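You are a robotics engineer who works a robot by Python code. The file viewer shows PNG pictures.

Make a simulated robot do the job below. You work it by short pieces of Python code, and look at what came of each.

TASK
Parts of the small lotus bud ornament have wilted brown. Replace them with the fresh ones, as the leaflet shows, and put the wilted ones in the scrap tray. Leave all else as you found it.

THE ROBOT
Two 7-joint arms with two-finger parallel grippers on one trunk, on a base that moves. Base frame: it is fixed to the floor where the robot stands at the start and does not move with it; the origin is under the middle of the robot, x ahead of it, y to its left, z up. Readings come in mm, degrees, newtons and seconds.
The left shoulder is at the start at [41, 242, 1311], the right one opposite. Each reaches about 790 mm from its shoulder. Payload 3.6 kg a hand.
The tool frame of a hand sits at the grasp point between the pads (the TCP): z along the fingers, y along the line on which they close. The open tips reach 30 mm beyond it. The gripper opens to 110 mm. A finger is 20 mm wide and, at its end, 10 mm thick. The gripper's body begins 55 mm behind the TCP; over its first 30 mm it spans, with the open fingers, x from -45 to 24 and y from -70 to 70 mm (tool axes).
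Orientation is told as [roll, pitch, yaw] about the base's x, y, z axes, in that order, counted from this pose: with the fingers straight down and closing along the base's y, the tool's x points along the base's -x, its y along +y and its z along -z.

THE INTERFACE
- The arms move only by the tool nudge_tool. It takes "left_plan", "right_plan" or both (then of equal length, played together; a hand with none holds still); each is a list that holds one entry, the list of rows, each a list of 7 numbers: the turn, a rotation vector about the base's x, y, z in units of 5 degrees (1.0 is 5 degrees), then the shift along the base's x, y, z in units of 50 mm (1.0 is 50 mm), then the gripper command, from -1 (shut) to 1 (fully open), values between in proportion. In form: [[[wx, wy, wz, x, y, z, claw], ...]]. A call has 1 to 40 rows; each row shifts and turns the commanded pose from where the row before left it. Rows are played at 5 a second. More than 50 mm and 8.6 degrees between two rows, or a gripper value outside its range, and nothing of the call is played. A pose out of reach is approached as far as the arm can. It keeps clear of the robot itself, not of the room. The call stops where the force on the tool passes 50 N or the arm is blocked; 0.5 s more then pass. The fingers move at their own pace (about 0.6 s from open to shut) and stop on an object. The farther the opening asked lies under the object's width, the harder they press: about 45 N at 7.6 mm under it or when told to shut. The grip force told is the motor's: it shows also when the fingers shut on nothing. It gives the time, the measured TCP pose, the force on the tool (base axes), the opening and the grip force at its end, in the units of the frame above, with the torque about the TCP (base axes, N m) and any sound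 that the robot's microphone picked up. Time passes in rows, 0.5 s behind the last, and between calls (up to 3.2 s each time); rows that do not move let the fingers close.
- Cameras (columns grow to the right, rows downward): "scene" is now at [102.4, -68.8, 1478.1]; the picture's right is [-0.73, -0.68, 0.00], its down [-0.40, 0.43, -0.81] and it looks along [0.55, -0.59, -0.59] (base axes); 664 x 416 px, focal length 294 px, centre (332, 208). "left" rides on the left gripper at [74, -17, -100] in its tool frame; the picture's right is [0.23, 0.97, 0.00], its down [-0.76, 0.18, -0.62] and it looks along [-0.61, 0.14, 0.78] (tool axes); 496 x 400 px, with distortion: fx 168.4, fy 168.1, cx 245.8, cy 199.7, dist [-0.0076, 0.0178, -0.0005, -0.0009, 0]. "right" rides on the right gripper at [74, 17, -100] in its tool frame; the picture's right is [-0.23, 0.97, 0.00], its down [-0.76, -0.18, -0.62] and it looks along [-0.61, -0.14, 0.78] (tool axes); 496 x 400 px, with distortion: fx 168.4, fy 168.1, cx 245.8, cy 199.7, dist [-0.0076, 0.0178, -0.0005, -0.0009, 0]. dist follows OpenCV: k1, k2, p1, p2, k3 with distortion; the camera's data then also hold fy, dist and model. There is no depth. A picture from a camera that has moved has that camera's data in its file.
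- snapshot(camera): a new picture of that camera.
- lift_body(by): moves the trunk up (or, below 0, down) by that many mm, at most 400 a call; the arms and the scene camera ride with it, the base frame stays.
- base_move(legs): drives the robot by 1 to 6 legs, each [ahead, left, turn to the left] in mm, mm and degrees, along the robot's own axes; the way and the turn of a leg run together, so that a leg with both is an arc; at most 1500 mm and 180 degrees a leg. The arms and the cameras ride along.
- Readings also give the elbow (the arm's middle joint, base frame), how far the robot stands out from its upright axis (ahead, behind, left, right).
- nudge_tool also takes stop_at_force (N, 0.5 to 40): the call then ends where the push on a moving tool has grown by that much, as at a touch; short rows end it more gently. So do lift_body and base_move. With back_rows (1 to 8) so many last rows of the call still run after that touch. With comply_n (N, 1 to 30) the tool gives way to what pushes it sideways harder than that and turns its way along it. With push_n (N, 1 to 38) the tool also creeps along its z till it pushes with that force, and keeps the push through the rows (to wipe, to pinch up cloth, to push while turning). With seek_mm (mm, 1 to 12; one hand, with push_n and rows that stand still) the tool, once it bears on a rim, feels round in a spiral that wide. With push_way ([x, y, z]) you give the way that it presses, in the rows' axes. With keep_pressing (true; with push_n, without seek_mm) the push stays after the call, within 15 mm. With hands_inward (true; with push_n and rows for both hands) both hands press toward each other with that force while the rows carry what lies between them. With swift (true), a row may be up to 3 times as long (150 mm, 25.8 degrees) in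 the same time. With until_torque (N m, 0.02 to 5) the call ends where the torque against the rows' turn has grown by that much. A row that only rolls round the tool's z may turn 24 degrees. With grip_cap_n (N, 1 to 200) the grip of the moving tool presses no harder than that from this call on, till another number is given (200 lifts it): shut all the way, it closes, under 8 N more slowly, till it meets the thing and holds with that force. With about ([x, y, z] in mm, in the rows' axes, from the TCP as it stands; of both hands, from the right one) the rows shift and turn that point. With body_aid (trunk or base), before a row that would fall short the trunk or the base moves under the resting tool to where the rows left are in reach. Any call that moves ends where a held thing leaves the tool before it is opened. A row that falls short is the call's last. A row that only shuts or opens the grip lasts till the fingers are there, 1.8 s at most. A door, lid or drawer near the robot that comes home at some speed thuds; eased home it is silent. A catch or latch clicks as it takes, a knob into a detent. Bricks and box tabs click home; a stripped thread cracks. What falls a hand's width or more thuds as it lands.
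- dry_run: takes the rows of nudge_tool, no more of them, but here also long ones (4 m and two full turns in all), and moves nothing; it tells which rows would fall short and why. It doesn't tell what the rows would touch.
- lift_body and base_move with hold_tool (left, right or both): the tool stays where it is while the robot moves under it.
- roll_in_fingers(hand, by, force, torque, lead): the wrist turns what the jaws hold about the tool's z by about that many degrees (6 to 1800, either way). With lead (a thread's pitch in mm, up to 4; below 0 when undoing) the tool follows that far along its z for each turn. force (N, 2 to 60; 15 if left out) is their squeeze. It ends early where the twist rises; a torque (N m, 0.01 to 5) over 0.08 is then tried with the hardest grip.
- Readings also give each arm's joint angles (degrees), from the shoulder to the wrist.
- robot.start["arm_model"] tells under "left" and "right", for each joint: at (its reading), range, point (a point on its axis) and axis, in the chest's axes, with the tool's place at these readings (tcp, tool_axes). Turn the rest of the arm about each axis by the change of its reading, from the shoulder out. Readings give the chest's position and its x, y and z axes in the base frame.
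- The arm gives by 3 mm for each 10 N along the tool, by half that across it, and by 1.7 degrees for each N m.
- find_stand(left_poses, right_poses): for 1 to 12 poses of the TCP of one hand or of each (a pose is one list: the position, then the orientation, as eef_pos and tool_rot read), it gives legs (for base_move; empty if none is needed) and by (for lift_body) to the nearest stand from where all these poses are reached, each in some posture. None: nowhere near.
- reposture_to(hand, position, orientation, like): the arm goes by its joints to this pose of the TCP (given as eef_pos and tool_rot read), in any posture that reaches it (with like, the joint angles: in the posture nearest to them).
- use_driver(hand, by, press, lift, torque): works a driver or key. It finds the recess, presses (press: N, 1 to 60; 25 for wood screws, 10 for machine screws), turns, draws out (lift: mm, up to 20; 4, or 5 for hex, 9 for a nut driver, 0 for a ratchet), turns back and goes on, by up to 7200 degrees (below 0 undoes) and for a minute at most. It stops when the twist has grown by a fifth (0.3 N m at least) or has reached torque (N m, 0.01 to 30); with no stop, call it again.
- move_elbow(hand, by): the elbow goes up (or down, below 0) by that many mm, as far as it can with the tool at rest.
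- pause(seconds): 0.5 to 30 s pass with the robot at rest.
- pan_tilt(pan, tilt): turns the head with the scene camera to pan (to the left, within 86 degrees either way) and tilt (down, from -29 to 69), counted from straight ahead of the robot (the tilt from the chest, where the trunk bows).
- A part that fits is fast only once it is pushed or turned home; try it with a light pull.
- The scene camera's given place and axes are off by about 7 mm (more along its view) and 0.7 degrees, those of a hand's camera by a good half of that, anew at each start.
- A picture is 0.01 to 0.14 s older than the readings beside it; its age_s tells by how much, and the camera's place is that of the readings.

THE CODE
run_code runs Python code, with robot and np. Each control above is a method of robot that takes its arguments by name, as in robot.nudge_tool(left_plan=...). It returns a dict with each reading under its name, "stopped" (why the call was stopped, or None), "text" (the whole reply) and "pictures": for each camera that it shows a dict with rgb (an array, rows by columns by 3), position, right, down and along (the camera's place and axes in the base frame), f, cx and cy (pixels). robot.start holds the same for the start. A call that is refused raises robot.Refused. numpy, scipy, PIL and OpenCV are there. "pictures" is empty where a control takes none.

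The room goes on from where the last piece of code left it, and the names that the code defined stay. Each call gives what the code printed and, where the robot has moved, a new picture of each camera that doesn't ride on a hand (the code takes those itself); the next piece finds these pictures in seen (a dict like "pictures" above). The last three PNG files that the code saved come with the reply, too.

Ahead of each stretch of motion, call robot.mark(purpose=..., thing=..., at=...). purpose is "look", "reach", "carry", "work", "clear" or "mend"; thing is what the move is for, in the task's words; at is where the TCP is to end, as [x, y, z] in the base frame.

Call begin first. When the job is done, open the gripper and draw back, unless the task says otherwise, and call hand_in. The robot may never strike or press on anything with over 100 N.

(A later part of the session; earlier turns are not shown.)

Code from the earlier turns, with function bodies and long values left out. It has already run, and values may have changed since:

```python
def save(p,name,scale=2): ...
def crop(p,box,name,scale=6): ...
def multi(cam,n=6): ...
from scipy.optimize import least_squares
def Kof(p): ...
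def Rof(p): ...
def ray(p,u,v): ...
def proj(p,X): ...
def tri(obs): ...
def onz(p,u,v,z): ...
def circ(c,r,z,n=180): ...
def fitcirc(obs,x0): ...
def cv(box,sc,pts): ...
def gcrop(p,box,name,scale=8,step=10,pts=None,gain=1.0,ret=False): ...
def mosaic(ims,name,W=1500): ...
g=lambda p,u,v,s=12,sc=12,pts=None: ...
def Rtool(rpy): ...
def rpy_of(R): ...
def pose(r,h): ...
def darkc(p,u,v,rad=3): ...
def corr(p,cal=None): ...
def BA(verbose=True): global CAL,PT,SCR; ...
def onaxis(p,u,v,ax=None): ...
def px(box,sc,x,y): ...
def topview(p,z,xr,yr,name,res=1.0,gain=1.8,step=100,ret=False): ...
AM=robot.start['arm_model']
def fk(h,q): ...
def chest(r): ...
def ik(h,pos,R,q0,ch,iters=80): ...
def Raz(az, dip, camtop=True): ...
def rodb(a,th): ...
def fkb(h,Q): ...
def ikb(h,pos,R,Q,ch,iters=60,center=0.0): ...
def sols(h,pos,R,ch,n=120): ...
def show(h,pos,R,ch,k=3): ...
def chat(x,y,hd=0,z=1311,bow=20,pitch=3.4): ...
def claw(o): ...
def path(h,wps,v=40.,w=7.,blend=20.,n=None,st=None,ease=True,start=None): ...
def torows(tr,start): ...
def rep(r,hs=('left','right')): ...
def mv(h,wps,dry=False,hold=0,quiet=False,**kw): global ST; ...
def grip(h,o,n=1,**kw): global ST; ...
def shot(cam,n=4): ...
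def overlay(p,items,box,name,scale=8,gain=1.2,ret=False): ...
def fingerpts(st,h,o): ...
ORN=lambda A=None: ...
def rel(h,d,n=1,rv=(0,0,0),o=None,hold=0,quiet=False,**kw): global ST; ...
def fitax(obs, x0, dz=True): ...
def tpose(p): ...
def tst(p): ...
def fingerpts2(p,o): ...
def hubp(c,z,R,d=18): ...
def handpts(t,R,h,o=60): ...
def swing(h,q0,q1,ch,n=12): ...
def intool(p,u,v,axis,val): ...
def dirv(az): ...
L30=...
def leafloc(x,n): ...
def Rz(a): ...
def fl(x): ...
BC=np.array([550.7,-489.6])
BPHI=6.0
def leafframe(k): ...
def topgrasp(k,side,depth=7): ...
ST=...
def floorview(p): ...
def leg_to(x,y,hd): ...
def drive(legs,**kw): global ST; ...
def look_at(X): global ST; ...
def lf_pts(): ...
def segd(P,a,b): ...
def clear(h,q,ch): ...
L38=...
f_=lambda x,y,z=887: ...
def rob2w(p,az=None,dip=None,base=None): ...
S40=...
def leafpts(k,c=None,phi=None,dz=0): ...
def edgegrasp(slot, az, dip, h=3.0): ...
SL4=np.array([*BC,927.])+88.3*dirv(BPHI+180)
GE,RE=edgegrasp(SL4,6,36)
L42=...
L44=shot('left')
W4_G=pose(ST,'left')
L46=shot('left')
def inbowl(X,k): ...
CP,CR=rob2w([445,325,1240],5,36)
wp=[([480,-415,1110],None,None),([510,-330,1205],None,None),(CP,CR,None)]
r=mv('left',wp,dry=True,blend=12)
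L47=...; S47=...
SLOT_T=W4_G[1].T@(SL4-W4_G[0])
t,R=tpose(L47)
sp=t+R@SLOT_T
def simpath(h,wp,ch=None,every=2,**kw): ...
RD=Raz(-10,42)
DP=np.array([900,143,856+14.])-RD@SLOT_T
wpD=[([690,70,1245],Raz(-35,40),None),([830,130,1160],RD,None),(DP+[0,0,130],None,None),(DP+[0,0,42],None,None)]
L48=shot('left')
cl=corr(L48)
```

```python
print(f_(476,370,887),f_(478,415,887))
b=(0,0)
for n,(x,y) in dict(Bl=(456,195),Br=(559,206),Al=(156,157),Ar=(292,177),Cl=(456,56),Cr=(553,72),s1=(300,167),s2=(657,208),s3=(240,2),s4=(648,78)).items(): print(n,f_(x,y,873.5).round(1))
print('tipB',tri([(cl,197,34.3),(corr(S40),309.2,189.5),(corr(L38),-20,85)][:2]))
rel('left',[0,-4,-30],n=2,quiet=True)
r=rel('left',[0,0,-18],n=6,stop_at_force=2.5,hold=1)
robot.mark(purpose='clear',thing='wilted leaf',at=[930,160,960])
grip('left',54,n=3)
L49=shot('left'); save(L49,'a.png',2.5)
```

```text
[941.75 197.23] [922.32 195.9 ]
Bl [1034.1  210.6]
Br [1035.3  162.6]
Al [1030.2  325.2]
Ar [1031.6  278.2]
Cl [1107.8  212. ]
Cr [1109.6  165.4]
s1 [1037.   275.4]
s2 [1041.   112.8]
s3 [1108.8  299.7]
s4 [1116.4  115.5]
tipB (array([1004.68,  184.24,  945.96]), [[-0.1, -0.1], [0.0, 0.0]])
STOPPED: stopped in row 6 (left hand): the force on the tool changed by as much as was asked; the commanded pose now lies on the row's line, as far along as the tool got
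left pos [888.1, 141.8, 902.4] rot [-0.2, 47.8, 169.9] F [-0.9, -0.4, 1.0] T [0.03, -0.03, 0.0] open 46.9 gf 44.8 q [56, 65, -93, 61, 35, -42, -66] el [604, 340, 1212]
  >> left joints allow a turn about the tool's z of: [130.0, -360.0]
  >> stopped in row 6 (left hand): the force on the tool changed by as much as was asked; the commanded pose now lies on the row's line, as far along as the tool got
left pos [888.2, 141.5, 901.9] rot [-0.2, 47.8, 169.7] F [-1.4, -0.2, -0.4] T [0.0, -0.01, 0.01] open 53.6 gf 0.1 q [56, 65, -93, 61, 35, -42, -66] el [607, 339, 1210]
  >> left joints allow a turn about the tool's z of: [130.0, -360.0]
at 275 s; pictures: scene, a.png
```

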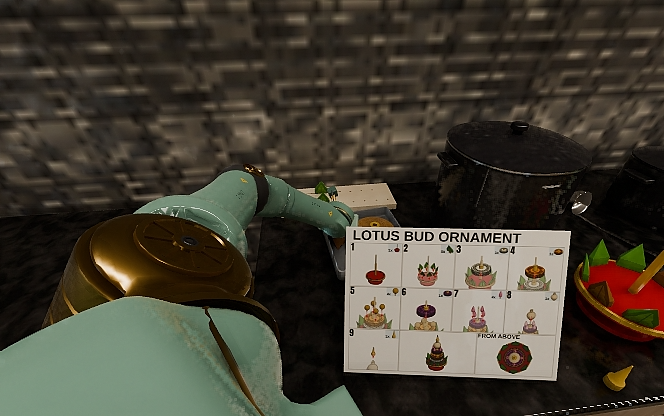

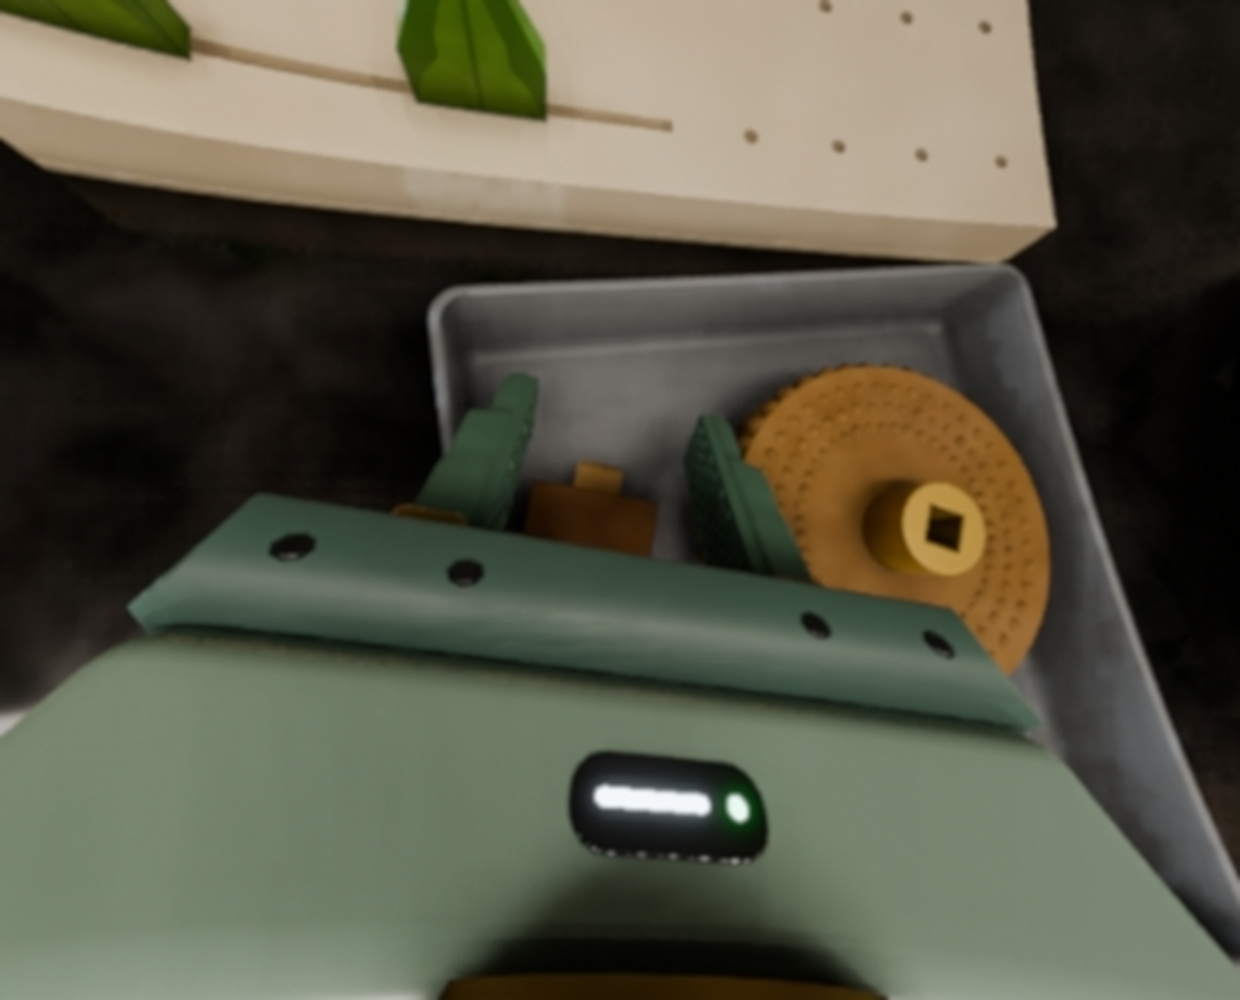

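```python
SB=np.array([1039.2,186.6,873.5]); GB,RBK=edgegrasp(SB,1.4,38); print(GB)
robot.mark(purpose='reach',thing='fresh leaf',at=GB.tolist())
t,R=pose(ST,'left')
wp=[(t+[0,0,45],None,None),([935,195,975],RBK,60)]
r=mv('left',wp,dry=True)
if 'every row' in r['text']:
    mv('left',wp,blend=10)
    r=robot.lift_body(by=-200,hold_tool='left'); ST=r; rep(r); print(r['chest position'],r['chest axes'],r['trunk travel left (down, up)'],r['stands out'])
    c,C=chest(ST); print('shoulder',c+C@[19.4,241.9,0],clear('left',ST['left_joint angles'],(c,C)))
    L50=shot('left'); save(L50,'a.png',2.5)
    simpath('left',[(GB-25*dirv(1.4)+[0,0,30],RBK,None),(GB,None,None)],every=1)
```

```text
[1024.02  186.23  902.85]
5 rows: every row is in reach
left pos [936.4, 197.5, 976.2] rot [0.0, 52.1, -178.6] F [-0.4, -0.1, -0.1] T [0.01, 0.02, -0.04] open 59.7 gf 0.1 q [60, 72, -89, 63, 42, -51, -67] el [616, 370, 1246]
  >> left joints allow a turn about the tool's z of: [110.0, -250.0]
   err [1.4 2.5 1.2] [ 0.  -0.1 -0. ]
left pos [936.7, 195.5, 975.6] rot [0.0, 52.1, -178.6] F [-0.9, -0.5, 0.4] T [0.0, 0.01, 0.0] open 59.7 gf 0.0 q [81, 97, -74, 93, 63, -75, -84] el [613, 424, 1117]
right pos [-122.8, -217.3, 861.8] rot [-17.8, -0.4, 32.8] F [0.1, -0.6, 0.1] T [0.0, 0.02, -0.01] open 30.6 gf 0.1 q [11, 124, -38, 144, 63, -32, -19] el [-317, -94, 1266]
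[113.4, 183.4, 1112.5] [[0.4446, -0.8677, -0.2222], [0.89, 0.4559, 0.0001], [0.1013, -0.1978, 0.975]] [-226.0, 537.0] [493.0, 327.0, 782.0, 586.0]
shoulder [ 337.32  276.85 1108.21] {'upper': 222, 'fore': 154, 'wrist': 169, 'hand': 197, 'el': [614.0, 424.0, 1119.0]}
[950. 193. 967.] [81, 94, -74, 88, 62, -72, -85] [0.] {'upper': 216, 'fore': 159, 'wrist': 180, 'hand': 208, 'el': [619.0, 414.0, 1114.0]}
[976. 189. 949.] [80, 90, -75, 79, 60, -67, -89] [0.] {'upper': 202, 'fore': 167, 'wrist': 202, 'hand': 230, 'el': [628.0, 393.0, 1104.0]}
[1000.  187.  929.] [79, 85, -76, 70, 59, -61, -94] [0.] {'upper': 187, 'fore': 168, 'wrist': 222, 'hand': 251, 'el': [636.0, 371.0, 1093.0]}
[1017.  186.  911.] [78, 82, -77, 62, 59, -56, -97] [0.] {'upper': 174, 'fore': 166, 'wrist': 236, 'hand': 264, 'el': [640.0, 353.0, 1084.0]}
[1024.  186.  903.] [78, 80, -77, 58, 59, -53, -99] [0.] {'upper': 167, 'fore': 163, 'wrist': 242, 'hand': 270, 'el': [642.0, 345.0, 1079.0]}
at 280 s; pictures: scene, a.png
```

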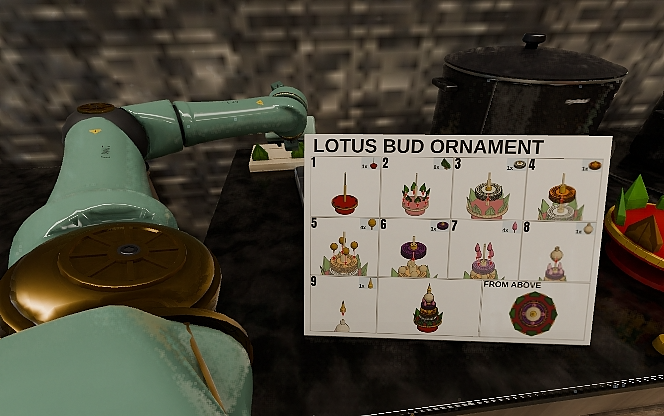

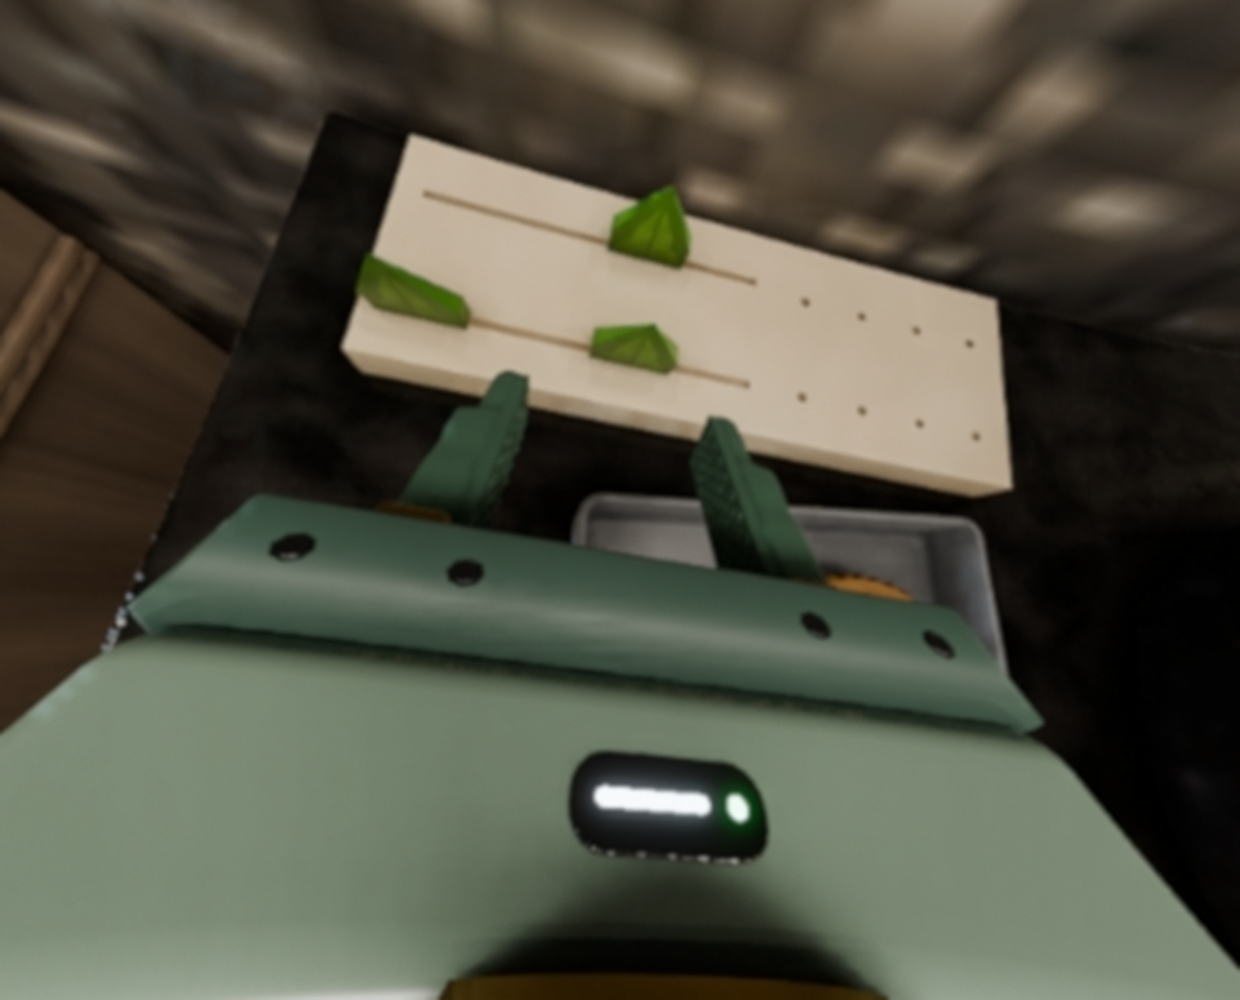

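```python
print('tipB',tri([(corr(L48),196.7,34),(corr(L50),261.1,128.7)]),'tipC',tri([(corr(L50),268.3,74),(corr(S40),307.2,178.3)]),'tipA',tri([(corr(L50),147.5,101.5),(corr(S40),274.7,193)]))
def rackpts(slot,az): return leafpts(0,np.array(slot[:2])+88.3*dirv(az)[:2],az+180,slot[2]-927)
PRE=GB-6*dirv(1.4)+[0,0,30]
mv('left',[(PRE+[-25,2,22],RBK,60),(PRE,None,58)],v=30,hold=1)
L51=shot('left'); print(tpose(L51)[0],PRE)
overlay(L51,[rackpts(SB,1.4),fingerpts2(L51,58)],(170,120,330,230),'a.png',8,gain=1.2)
gcrop(L51,(170,120,330,230),'b.png',8,gain=1.2)
```

```text
tipB (array([1020.06,  185.94,  933.96]), [[0.2, -0.2], [-0.2, 0.1]]) tipC (array([1096.45,  186.97,  934.72]), [[1.2, -0.3], [-0.3, 0.2]]) tipA (array([1012.22,  299.84,  938.42]), [[0.2, 0.3], [-0.1, -0.1]])
left pos [1017.4, 187.7, 932.6] rot [-0.2, 52.1, -178.7] F [1.5, -0.5, -0.1] T [-0.04, 0.0, -0.02] open 58.0 gf 0.0 q [79, 83, -74, 64, 60, -59, -99] el [639, 360, 1088]
  >> left joints allow a turn about the tool's z of: [70.0, -270.0]
   err [-0.6  1.6 -0.2] [ 0.1 -0.1  0.1]
[1016.22  187.13  932.98] [1018.02  186.08  932.85]
at 281 s; pictures: scene, a.png, b.png
```

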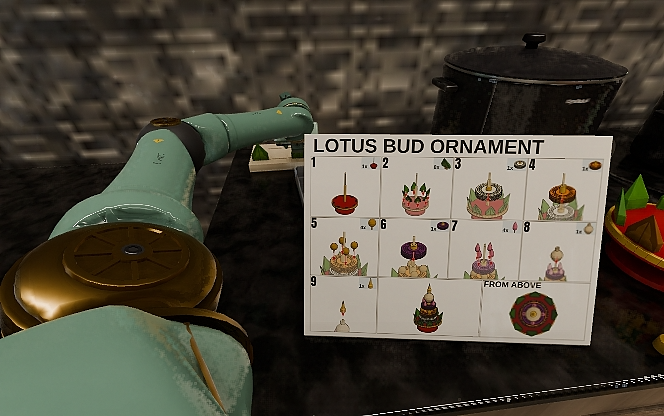

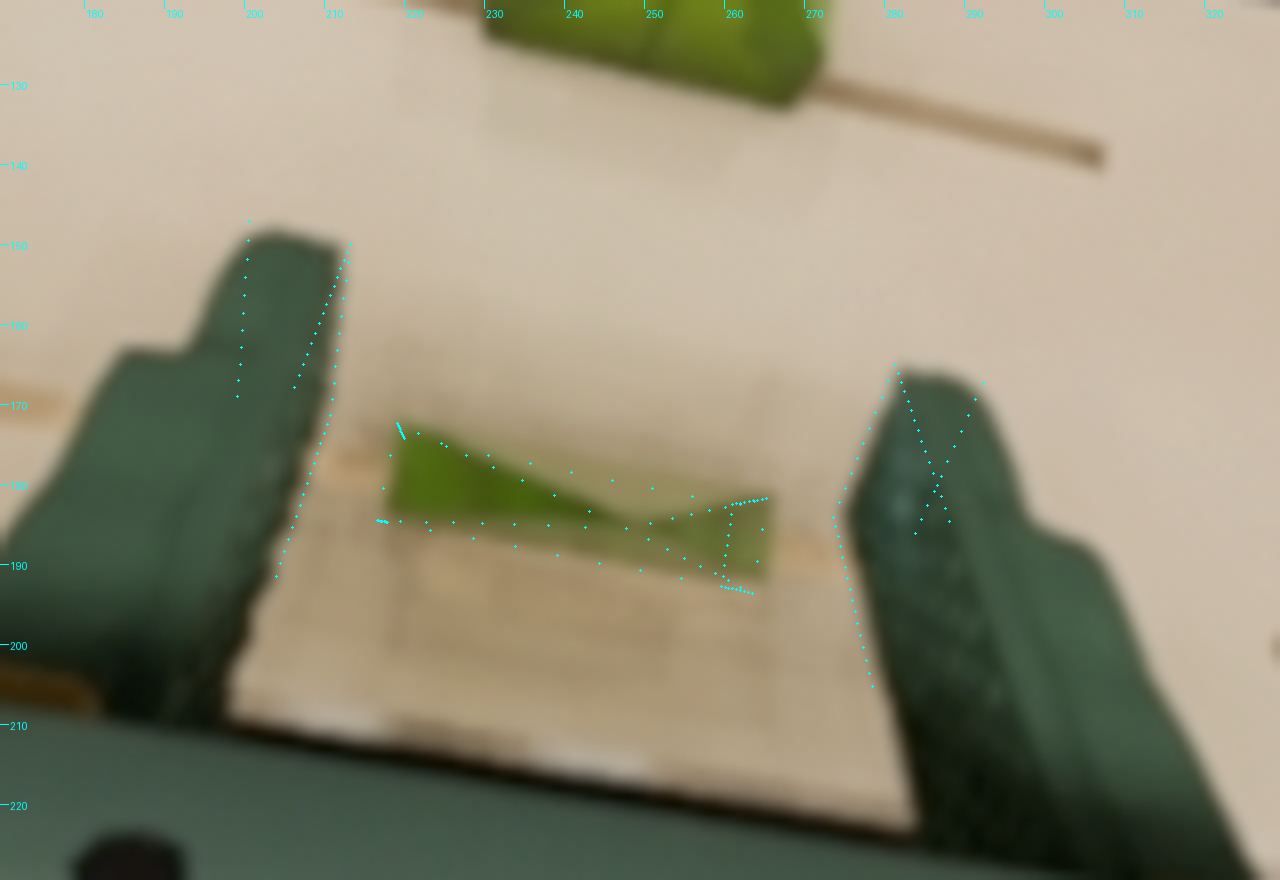

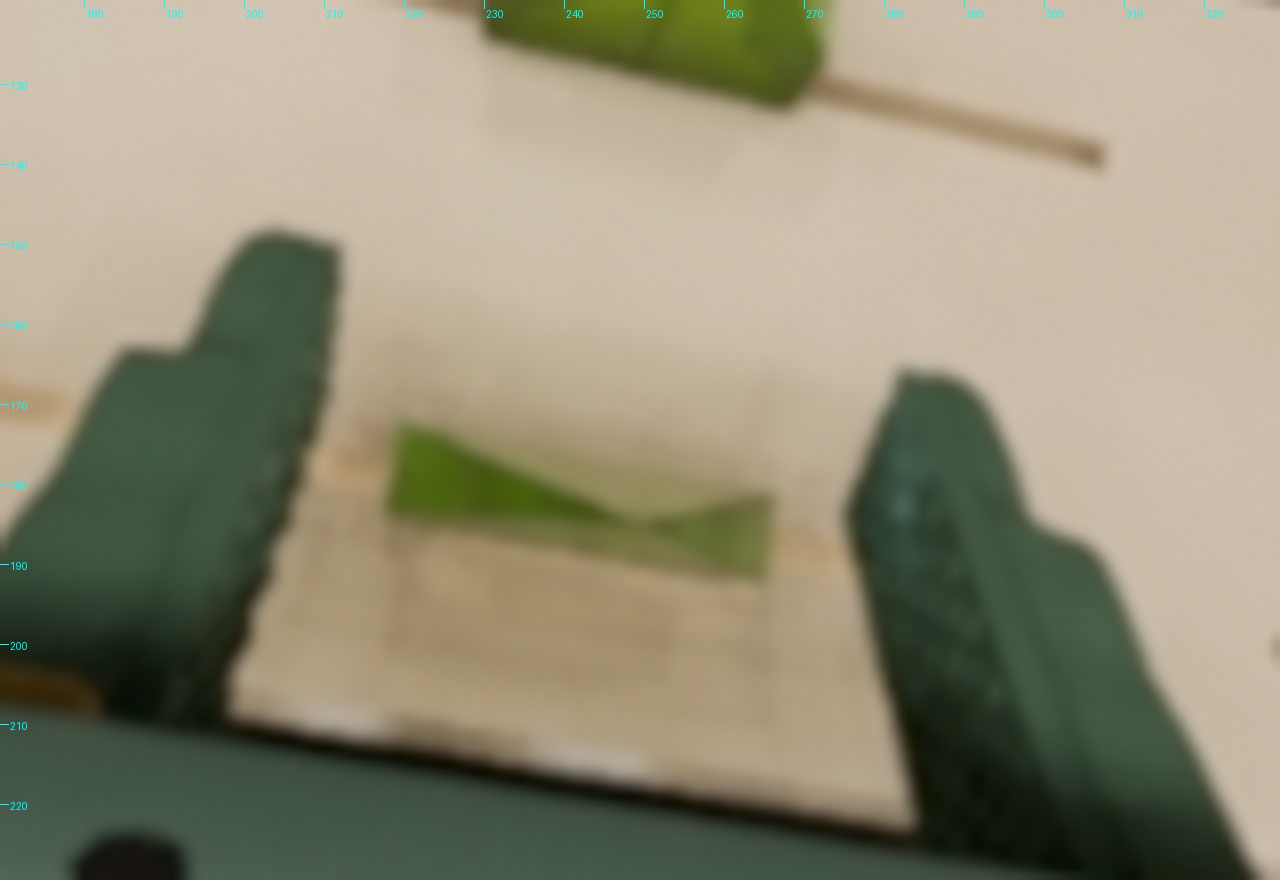

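```python
SB2=SB+[0.3,-0.9,0]; GB,RBK=edgegrasp(SB2,1.4,38,3.3)
mv('left',[(GB,RBK,55)],start=tpose(L51),v=14,quiet=True)
grip('left',0,grip_cap_n=200)
L52=shot('left'); FB_G=pose(ST,'left'); print(tpose(L52)[0],GB)
robot.mark(purpose='carry',thing='fresh leaf',at=[447,-500,957])
r=rel('left',[0,0,20],n=3,stop_at_force=8,hold=2)
L53=shot('left')
mosaic([gcrop(L52,(200,150,290,210),None,8,5,ret=True,gain=1.3),gcrop(L53,(200,150,290,210),None,8,5,ret=True,gain=1.3),gcrop(L44,(200,150,290,210),None,8,5,ret=True,gain=1.5),gcrop(L46,(200,150,290,210),None,8,5,ret=True,gain=1.5)],'a.png')
```

```text
left pos [1026.6, 185.8, 902.2] rot [0.2, 52.1, -178.4] F [-0.7, -0.6, 0.7] T [0.0, -0.02, 0.01] open 46.9 gf 45.2 q [76, 79, -75, 57, 58, -53, -100] el [643, 342, 1076]
  >> left joints allow a turn about the tool's z of: [70.0, -270.0]
[1025.26  185.01  901.9 ] [1024.32  185.33  903.15]
left pos [1025.7, 183.9, 920.9] rot [0.1, 52.1, -178.4] F [-0.5, 0.4, 0.1] T [0.01, 0.0, -0.01] open 46.9 gf 45.0 q [78, 80, -73, 59, 60, -56, -101] el [640, 345, 1082]
  >> left joints allow a turn about the tool's z of: [70.0, -270.0]
at 285 s; pictures: scene, a.png
```

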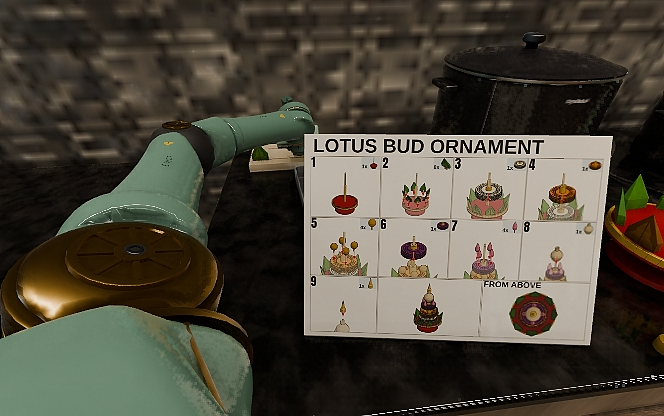

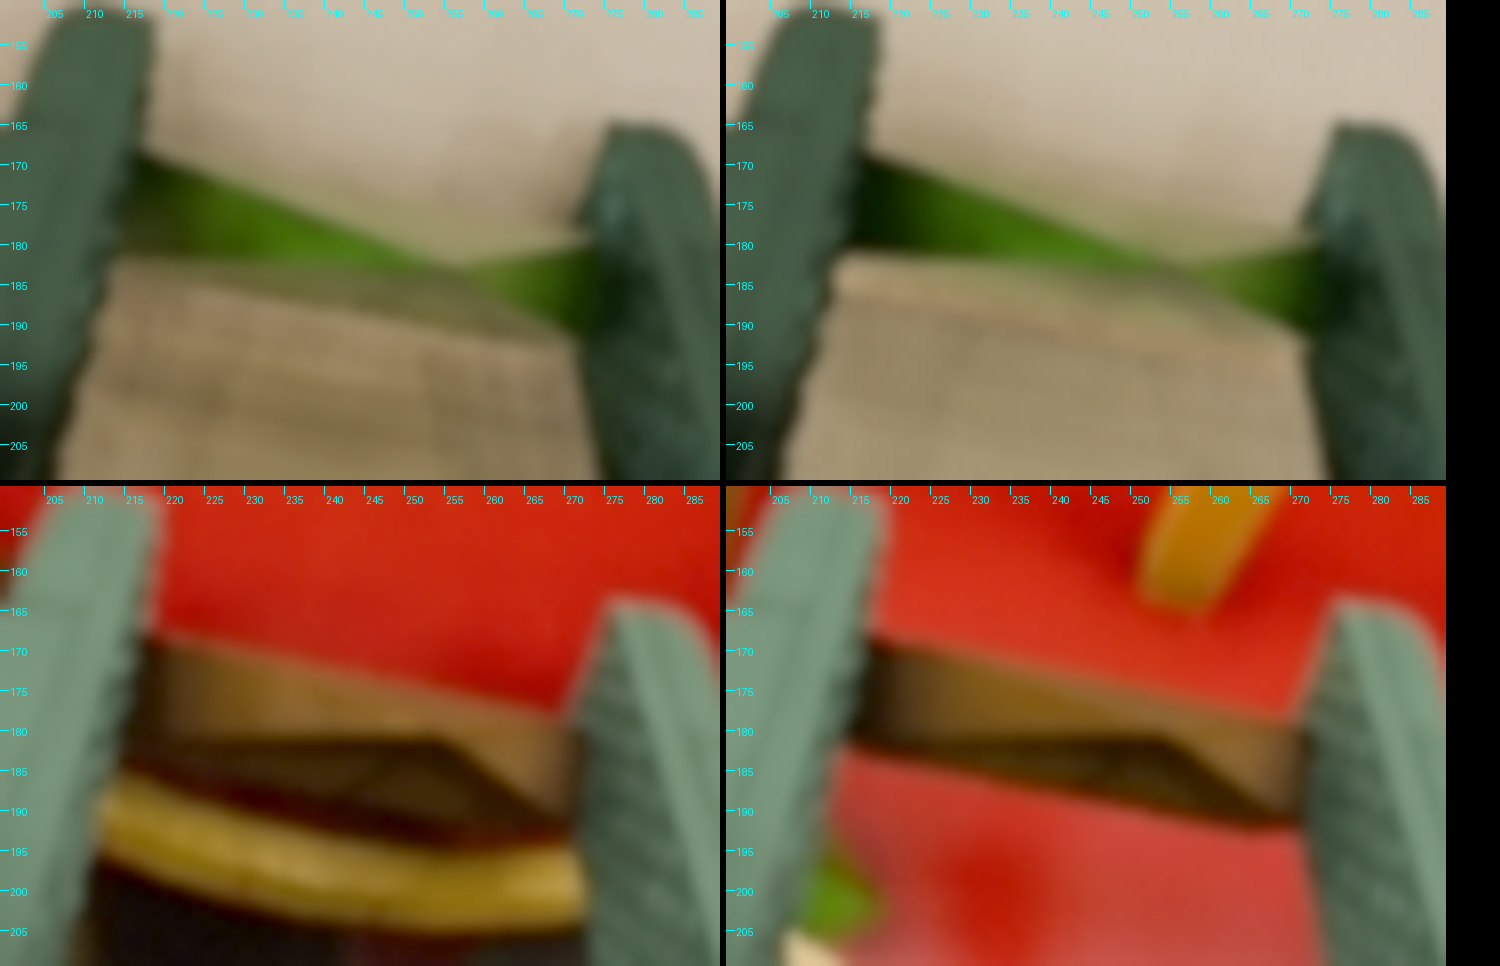

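```python
t,R=pose(ST,'left')
wp=[(t+[-5,0,35],None,None),([880,190,1030],None,None)]
r=mv('left',wp,dry=True)
if 'every row' in r['text']:
    mv('left',wp,blend=10,quiet=True)
    r=robot.lift_body(by=200); ST=r; rep(r); print(r['chest position'])
def best(h,pos,R,ch,seed):
    Q,e,pts=ikb(h,pos,R,np.array([seed],float)+np.random.default_rng(0).normal(0,12,(12,7)),ch,60,0.4); rg=np.array(AM[h]['range'])
    mg=np.minimum(Q-rg[:,0],rg[:,1]-Q); mg[:,3]=np.minimum(Q[:,3]-10,rg[3,1]-Q[:,3]); m=np.where(e<1.5,mg.min(1),-99); i=m.argmax(); return f"m{m[i]:.0f}{Q[i].round().astype(int).tolist()}"
for bx,by in ((20,-620),(50,-600),(50,-650),(35,-680)):
    ch=chat(bx,by); print(bx,by)
    print('  Ledge',best('left',GE,RE,ch,[64,9,-111,108,50,-127,-19]),'L276',best('left',*topgrasp(6,-1),ch,[70,10,-90,50,100,-110,60]),best('left',*topgrasp(6,1),ch,[70,10,-90,50,100,-110,-100]))
    print('  R186',best('right',*topgrasp(4,1),ch,[46,27,-70,115,72,-116,16]),'R276',best('right',*topgrasp(6,1),ch,[53,31,-54,79,102,-102,-118]))
```

```text
7 rows: every row is in reach
left pos [880.7, 190.8, 1230.4] rot [0.7, 52.0, -177.9] F [-0.2, 0.0, 0.8] T [-0.01, -0.01, 0.01] open 46.9 gf 44.9 q [52, 90, -42, 96, 70, -94, -79] el [599, 444, 1317]
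right pos [-122.2, -218.5, 1061.4] rot [-17.8, -0.4, 32.8] F [-0.8, -0.2, 0.8] T [0.06, 0.0, 0.02] open 30.6 gf 0.0 q [-20, 134, -21, 134, 63, -20, -14] el [-278, -92, 1494]
[86.0, 235.2, 1312.6]
20 -620
  Ledge m27[47, 33, -90, 117, 24, -108, -51] L276 m8[74, -15, -85, 26, 97, -111, 84] m8[74, -15, -85, 26, 97, -111, -96]
  R186 m15[66, -8, -88, 74, 76, -101, 19] R276 m22[69, -1, -75, 46, 102, -86, -119]
50 -600
  Ledge m25[43, 30, -90, 119, 25, -116, -48] L276 m13[74, -10, -88, 41, 102, -116, 98] m13[73, -10, -88, 41, 102, -116, -82]
  R186 m20[64, -3, -89, 85, 77, -106, 27] R276 m31[67, 8, -75, 63, 100, -88, -110]
50 -650
  Ledge m20[44, 39, -90, 124, 21, -109, -50] L276 m24[74, 1, -90, 55, 105, -116, 101] m24[74, 1, -90, 55, 105, -117, -79]
  R186 m10[64, -13, -89, 73, 75, -104, 24] R276 m23[69, 0, -78, 54, 101, -85, -111]
35 -680
  Ledge m21[46, 45, -90, 123, 20, -101, -53] L276 m27[75, 4, -89, 54, 104, -115, 97] m27[74, 4, -89, 54, 103, -115, -83]
  R186 m3[65, -20, -89, 60, 74, -99, 17] R276 m13[71, -10, -79, 37, 103, -83, -119]
at 290 s; pictures: scene
```

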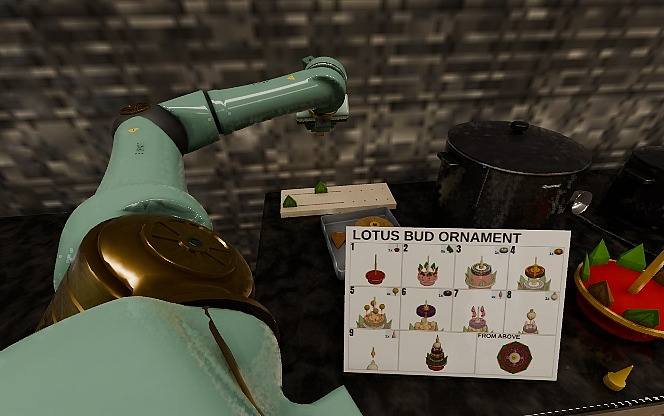

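```python
CP,CR=rob2w([448,325,1240],5,38)
wp=[([720,90,1245],Raz(-30,38),None),(CP,CR,None)]
r=mv('left',wp,dry=True)
if 'every row' in r['text']:
    mv('left',wp)
    drive([leg_to(48,-612,0)])
    look_at([500,-520,940])
    S54=shot('scene'); L54=shot('left')
    GI,RI=edgegrasp(SL4,6,38)
    wpI=[([515,-400,1215],RI,None),([490,-470,1100],None,None),(GI+[8,0,75],None,None)]
    simpath('left',wpI+[(GI,None,None)]); mv('left',wpI+[(GI,None,None)],dry=True)
```

```text
11 rows: every row is in reach
left pos [571.2, 3.2, 1241.4] rot [-0.5, 51.7, 121.5] F [0.2, 0.5, -0.2] T [-0.05, 0.03, -0.02] open 46.9 gf 44.8 q [56, 73, -38, 138, 80, -100, -89] el [616, 373, 1267]
  >> left joints allow a turn about the tool's z of: [80.0, -260.0]
   err [-1.4  1.   1.4] [ 0.4 -0.1 -0.2]
left pos [495.3, -272.2, 1241.4] rot [-0.7, 51.9, -174.2] F [0.3, -1.1, -1.1] T [0.02, 0.01, 0.04] open 46.9 gf 44.8 q [56, 73, -38, 138, 80, -100, -89] el [180, -69, 1265]
right pos [390.8, -992.7, 1059.6] rot [-18.0, -0.3, 97.0] F [-1.2, 0.3, 0.1] T [0.0, 0.01, 0.03] open 30.6 gf 0.0 q [-20, 134, -21, 134, 63, -20, -14] el [212, -1080, 1490]
  >> cut short: leg 1
base [53.8, -607.0, 1.5] chest [74.8, -608.4, 1311.3] t 297.7
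head [10.4, 54.0]
[ 498. -289. 1238.] [58, 69, -39, 138, 80, -106, -86] [0.] {'upper': 401, 'fore': 325, 'wrist': 143, 'hand': 111, 'el': [200.0, -80.0, 1254.0]}
[ 509. -360. 1223.] [63, 53, -49, 137, 80, -123, -71] [0.] {'upper': 321, 'fore': 299, 'wrist': 158, 'hand': 110, 'el': [270.0, -127.0, 1224.0]}
[ 509. -417. 1187.] [62, 42, -58, 136, 74, -131, -61] [0.] {'upper': 274, 'fore': 268, 'wrist': 182, 'hand': 131, 'el': [303.0, -170.0, 1196.0]}
[ 495. -454. 1125.] [55, 36, -66, 134, 60, -130, -57] [0.] {'upper': 252, 'fore': 248, 'wrist': 207, 'hand': 158, 'el': [302.0, -198.0, 1156.0]}
[ 472. -486. 1064.] [49, 32, -75, 131, 47, -129, -54] [0.] {'upper': 242, 'fore': 240, 'wrist': 238, 'hand': 191, 'el': [290.0, -220.0, 1121.0]}
[ 452. -500.  997.] [45, 31, -85, 125, 34, -121, -51] [0.] {'upper': 244, 'fore': 241, 'wrist': 254, 'hand': 206, 'el': [276.0, -228.0, 1102.0]}
[ 448. -500.  956.] [44, 31, -90, 120, 27, -114, -50] [0.] {'upper': 245, 'fore': 240, 'wrist': 254, 'hand': 201, 'el': [271.0, -229.0, 1097.0]}
13 rows: every row is in reach
at 299 s; pictures: scene
```

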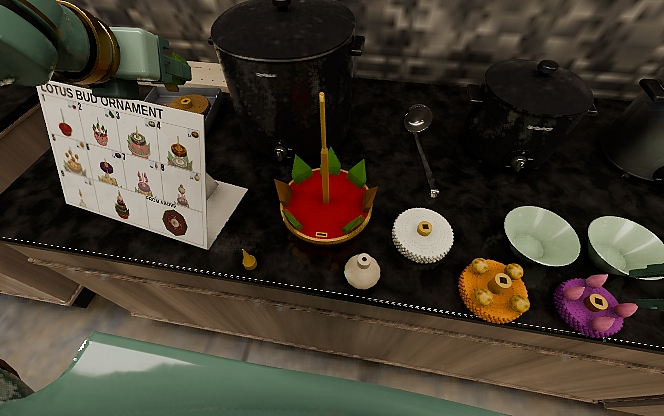

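```python
RI=Raz(6,37.6); GI=GI+[0,0.5,0]
wpI=[([505,-395,1205],RI,None),([470,-470,1090],None,None),(GI+[4,0,80],None,None),(GI+[0,0,44],None,None)]
r=mv('left',wpI,dry=True,blend=12)
if 'every row' in r['text']:
    mv('left',wpI,blend=12,hold=1)
    L55=shot('left'); print(tpose(L55)[0],GI)
    gcrop(L55,(200,155,290,220),'a.png',14,5,gain=1.3)
```

```text
11 rows: every row is in reach
left pos [445.7, -501.2, 1001.2] rot [0.1, 52.4, -174.1] F [-0.6, 0.0, 0.0] T [0.02, 0.02, 0.0] open 46.9 gf 44.8 q [45, 31, -86, 127, 34, -123, -49] el [277, -229, 1101]
  >> left joints allow a turn about the tool's z of: [180.0, -210.0]
   err [-2.1 -1.3  0.9] [-0.1 -0.  -0.2]
[ 444.3  -501.06  999.1 ] [ 447.78 -499.92  956.35]
at 302 s; pictures: scene, a.png
```

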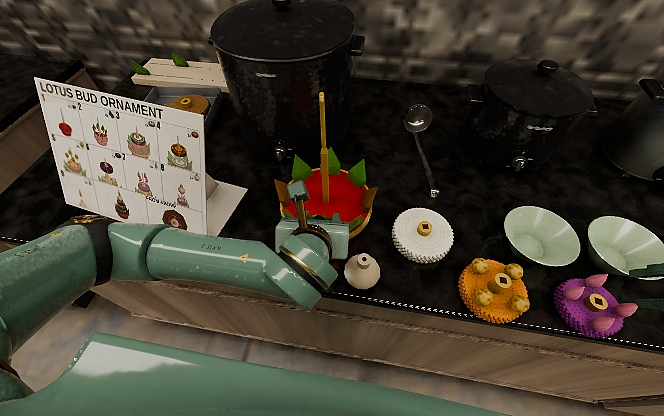

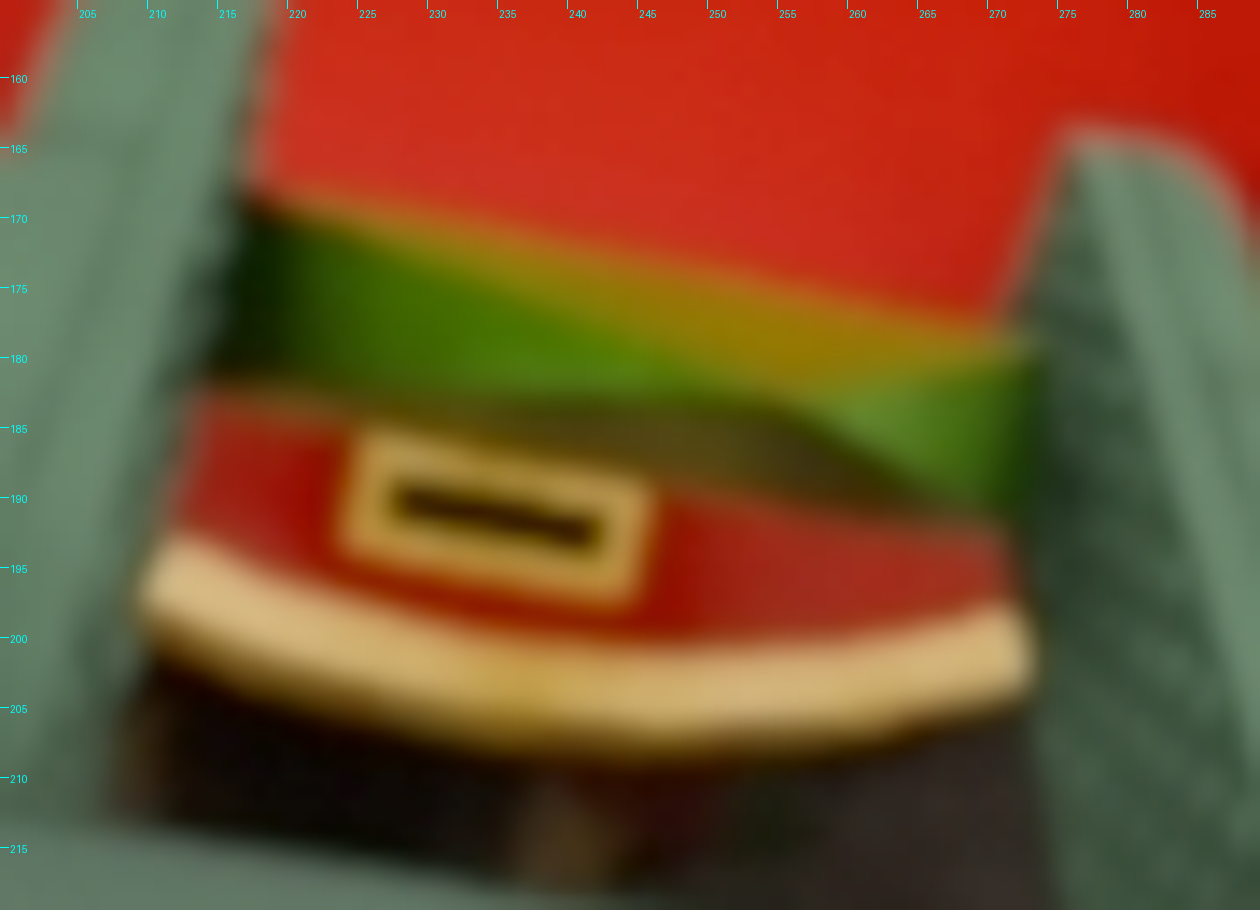

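```python
cl=corr(L55); t,R=tpose(L55); th=(t+np.array(ST['left_eef_pos']))/2
sc=onz(cl,235,191.3,927); e1=onz(cl,227.3,190,927); e2=onz(cl,242.6,192.6,927)
zs=t[2]-13.3
i1=onz(cl,219,169,zs+1); i2=onz(cl,270,178.5,zs+1); o1=onz(cl,215,182.3,zs-1); o2=onz(cl,270,192.3,zs-1)
ang=lambda a,b:np.degrees(np.arctan2(*(b-a)[1::-1]))
print('slot',sc,inbowl(sc,4),ang(e2,e1),np.linalg.norm(e1-e2),'leaf',ang(i2,i1),ang(o2,o1),inbowl(i1,4),inbowl(i2,4),inbowl(o1,4),inbowl(o2,4),'tcp',inbowl(t,4))
cl4=corr(L44); t4,_=tpose(L44); z4=t4[2]-13.8
print('ref',[inbowl(onz(cl4,u,v,z4+d),4).round(1) for u,v,d in[(219,168.7,1),(270,178.3,1),(215,182.3,-1),(270,192.3,-1)]],inbowl(t4,4))
```

```text
slot [ 461.25 -497.39  927.  ] [ 89.77  -1.6  927.  ] 96.8053012706548 17.989703813111802 leaf 96.84432108030288 96.38702783166013 [ 91.33 -21.4  986.8 ] [ 90.7   21.26 986.8 ] [102.28 -22.62 984.8 ] [101.97  23.13 984.8 ] tcp [107.02   0.28 999.1 ]
ref [array([ 86. , -23.2, 944.6]), array([ 85.1,  19.8, 944.6]), array([ 97.4, -24.3, 942.6]), array([ 96.7,  21.7, 942.6])] [102.55  -1.47 957.44]
at 302 s; pictures: none, as the robot has not moved
```

```python
d=Rz(BPHI+180)@[-2.5,-1.8,0]
robot.mark(purpose='carry',thing='fresh leaf',at=[448,-499,957])
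rel('left',d+[0,0,-25],n=2,hold=1)
L56=shot('left')
r=rel('left',[0,0,-22],n=8,stop_at_force=4,hold=2)
L57=shot('left'); print(tpose(L56)[0],tpose(L57)[0])
mosaic([gcrop(L57,(170,120,330,230),None,4.6,10,ret=True,gain=1.3),gcrop(L44,(170,120,330,230),None,4.6,10,ret=True,gain=1.3),gcrop(L56,(170,120,330,230),None,4.6,10,ret=True,gain=1.3)],'a.png')
```

```text
left pos [448.0, -499.6, 975.5] rot [0.1, 52.4, -174.1] F [0.4, 0.1, 0.0] T [-0.02, 0.02, -0.03] open 46.9 gf 44.9 q [46, 31, -89, 123, 30, -117, -49] el [276, -225, 1101]
  >> left joints allow a turn about the tool's z of: [170.0, -220.0]
left pos [449.8, -499.5, 952.7] rot [0.3, 52.3, -174.1] F [0.5, -2.8, 1.1] T [-0.06, -0.05, -0.05] open 46.9 gf 44.9 q [45, 31, -91, 120, 26, -113, -49] el [276, -227, 1102]
  >> left joints allow a turn about the tool's z of: [170.0, -230.0]
[ 447.17 -497.76  974.64] [ 448.77 -499.53  951.81]
at 305 s; pictures: scene, a.png
```

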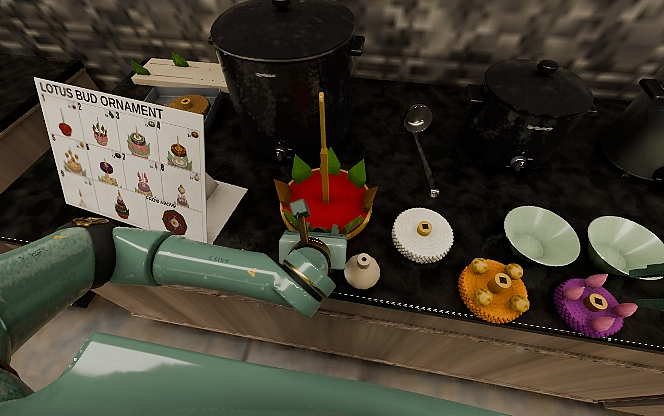

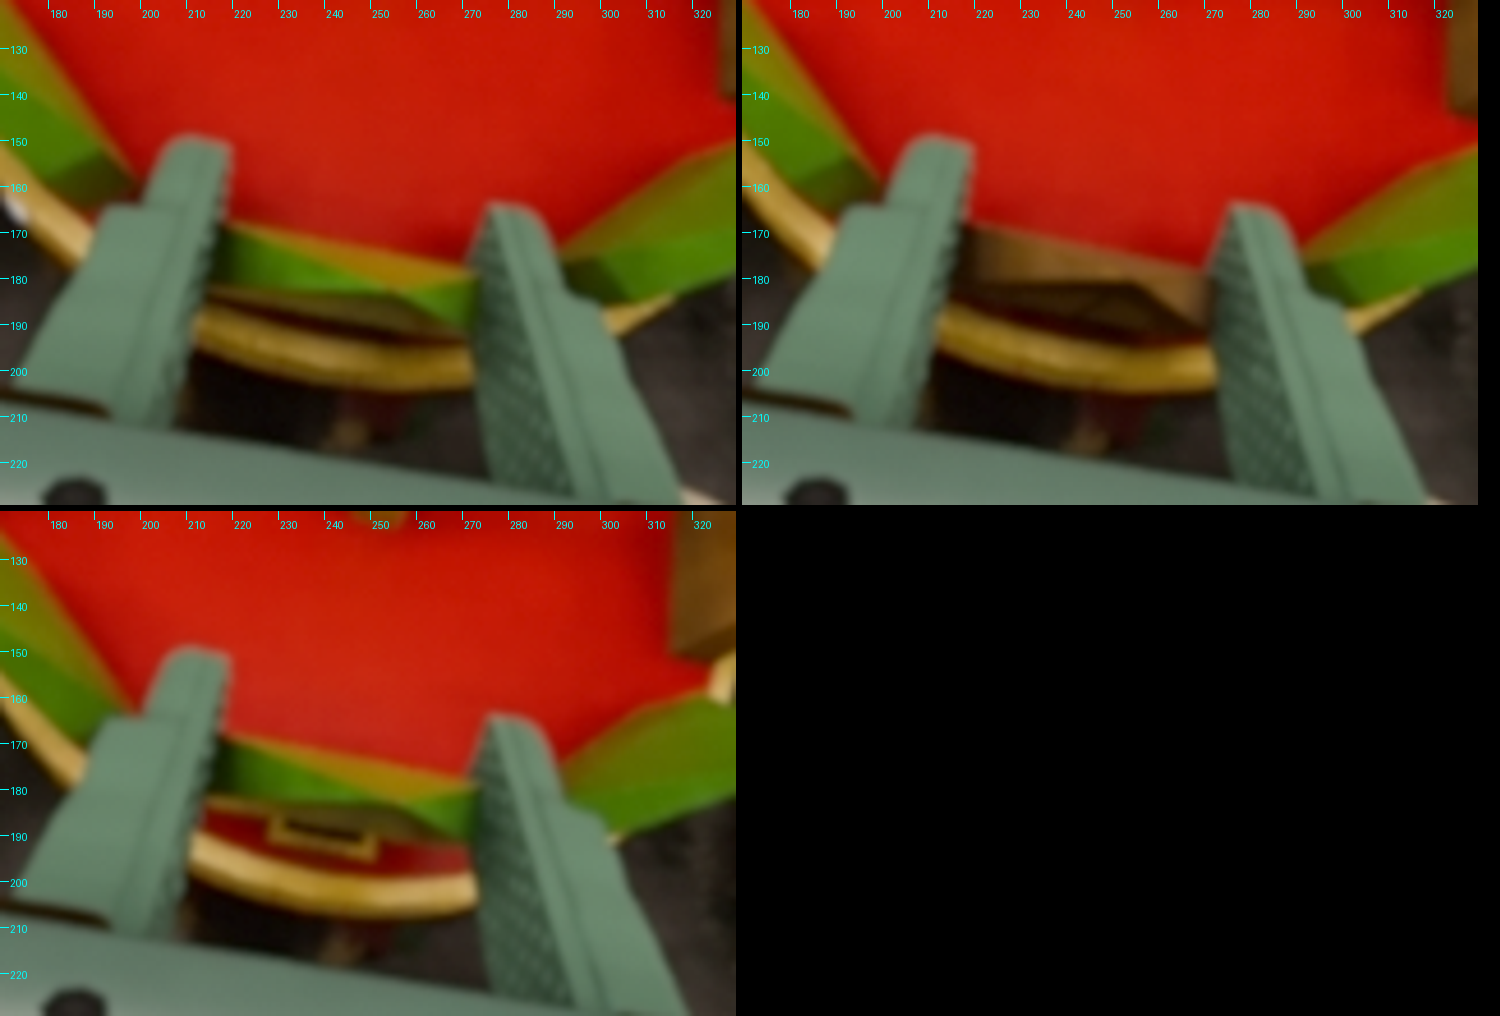

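```python
r=rel('left',[0,-0.4,-4],n=3,stop_at_force=6,hold=2)
L58=shot('left')
robot.mark(purpose='clear',thing='fresh leaf',at=[450,-500,1030])
grip('left',54,n=2)
L59=shot('left')
mosaic([gcrop(L58,(200,150,290,210),None,8,5,ret=True,gain=1.3),gcrop(L59,(200,150,290,210),None,8,5,ret=True,gain=1.3)],'a.png')
```

```text
STOPPED: stopped in row 4 (left hand): the force on the tool changed by as much as was asked; the commanded pose now lies on the row's line, as far along as the tool got
left pos [449.6, -499.7, 952.6] rot [0.0, 52.6, -174.3] F [0.0, 0.4, 2.2] T [0.0, 0.04, -0.03] open 46.9 gf 45.2 q [45, 31, -91, 119, 26, -113, -49] el [274, -230, 1099]
  >> left joints allow a turn about the tool's z of: [170.0, -230.0]
  >> stopped in row 4 (left hand): the force on the tool changed by as much as was asked; the commanded pose now lies on the row's line, as far along as the tool got
left pos [450.0, -499.8, 952.2] rot [0.0, 52.6, -174.3] F [0.1, 0.0, 0.2] T [0.03, 0.01, 0.0] open 53.4 gf 0.0 q [45, 31, -91, 119, 26, -113, -49] el [274, -230, 1099]
  >> left joints allow a turn about the tool's z of: [170.0, -230.0]
at 307 s; pictures: scene, a.png
```

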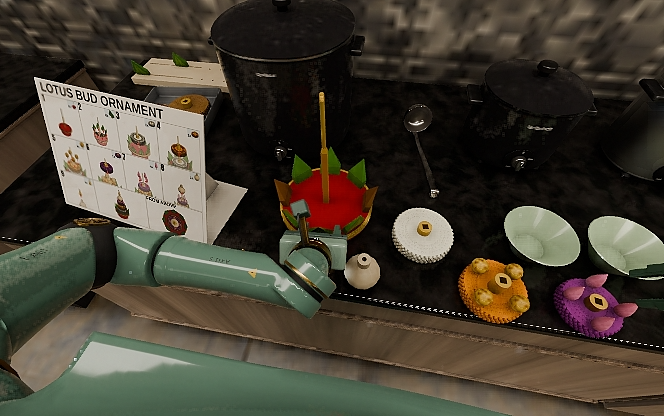

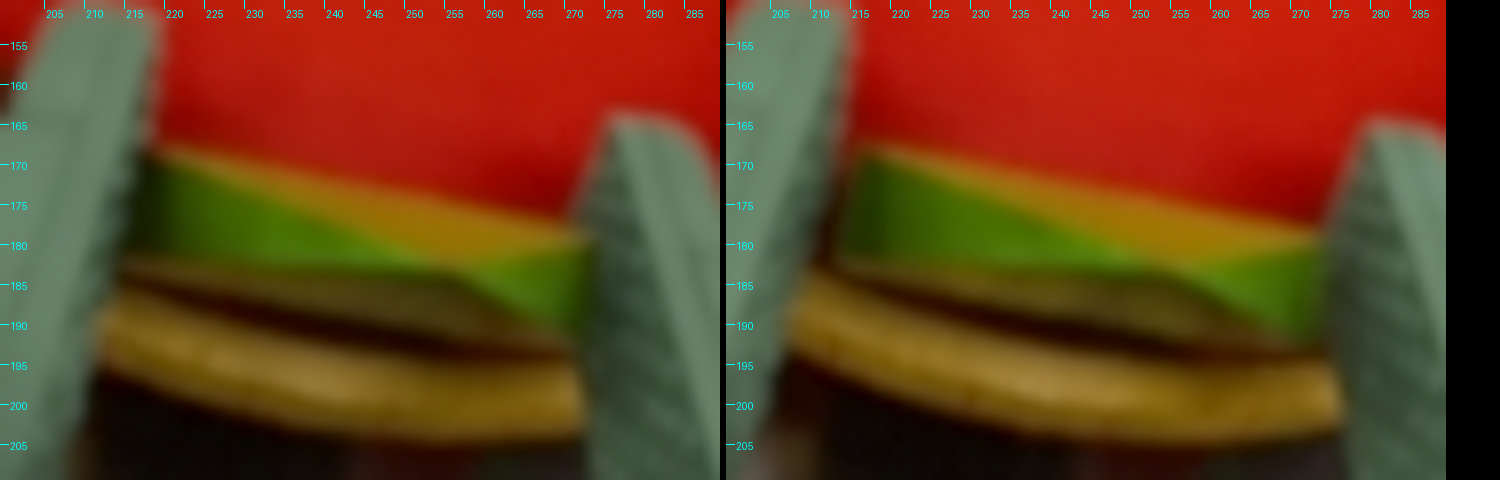

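```python
sil=[(L44,255,194.5),(L44,255,205),(L59,255,194.3),(L59,255,205),(L55,245,200.7),(L55,245,209),(L30,392,130.5),(L30,394,138),(L30,315.8,190),(L30,321.5,190),(L30,352,219),(L30,352,216.3),
     (S47,398.5,239.2),(S47,398.5,241.3),(S47,418,321.3),(S47,418,327.5),(L46,183.7,165),(L46,189.3,165),(L42,248,207),(L42,248,199)]
def ft(x):
    Cc=circ(BC,x[0],x[1],1440); out=[]
    for p,u,v in sil:
        o,d=ray(corr(p),u,v); w=Cc-o; out.append(np.linalg.norm(w-np.outer(w@d,d),axis=1).min()-x[2])
    return out
for z0 in (924,930):
    s=least_squares(ft,[101,z0,3.5],loss='soft_l1',diff_step=1e-3); print(s.x,np.round(s.fun,1))
```

```text
[102.83 922.69   4.66] [ 2.3 -1.8  0.7 -0.3 -0.4  0.9  2.4  0.9  2.   0.4 -0.2 -2.3 -2.3 -2.  -0.2  1.7 -2.   0.1 -0.1 -0.5]
[102.84 922.74   4.65] [ 2.3 -1.8  0.7 -0.3 -0.4  0.9  2.4  0.9  2.   0.4 -0.2 -2.2 -2.4 -1.9 -0.2  1.8 -2.   0.2 -0.1 -0.5]
at 307 s; pictures: none, as the robot has not moved
```

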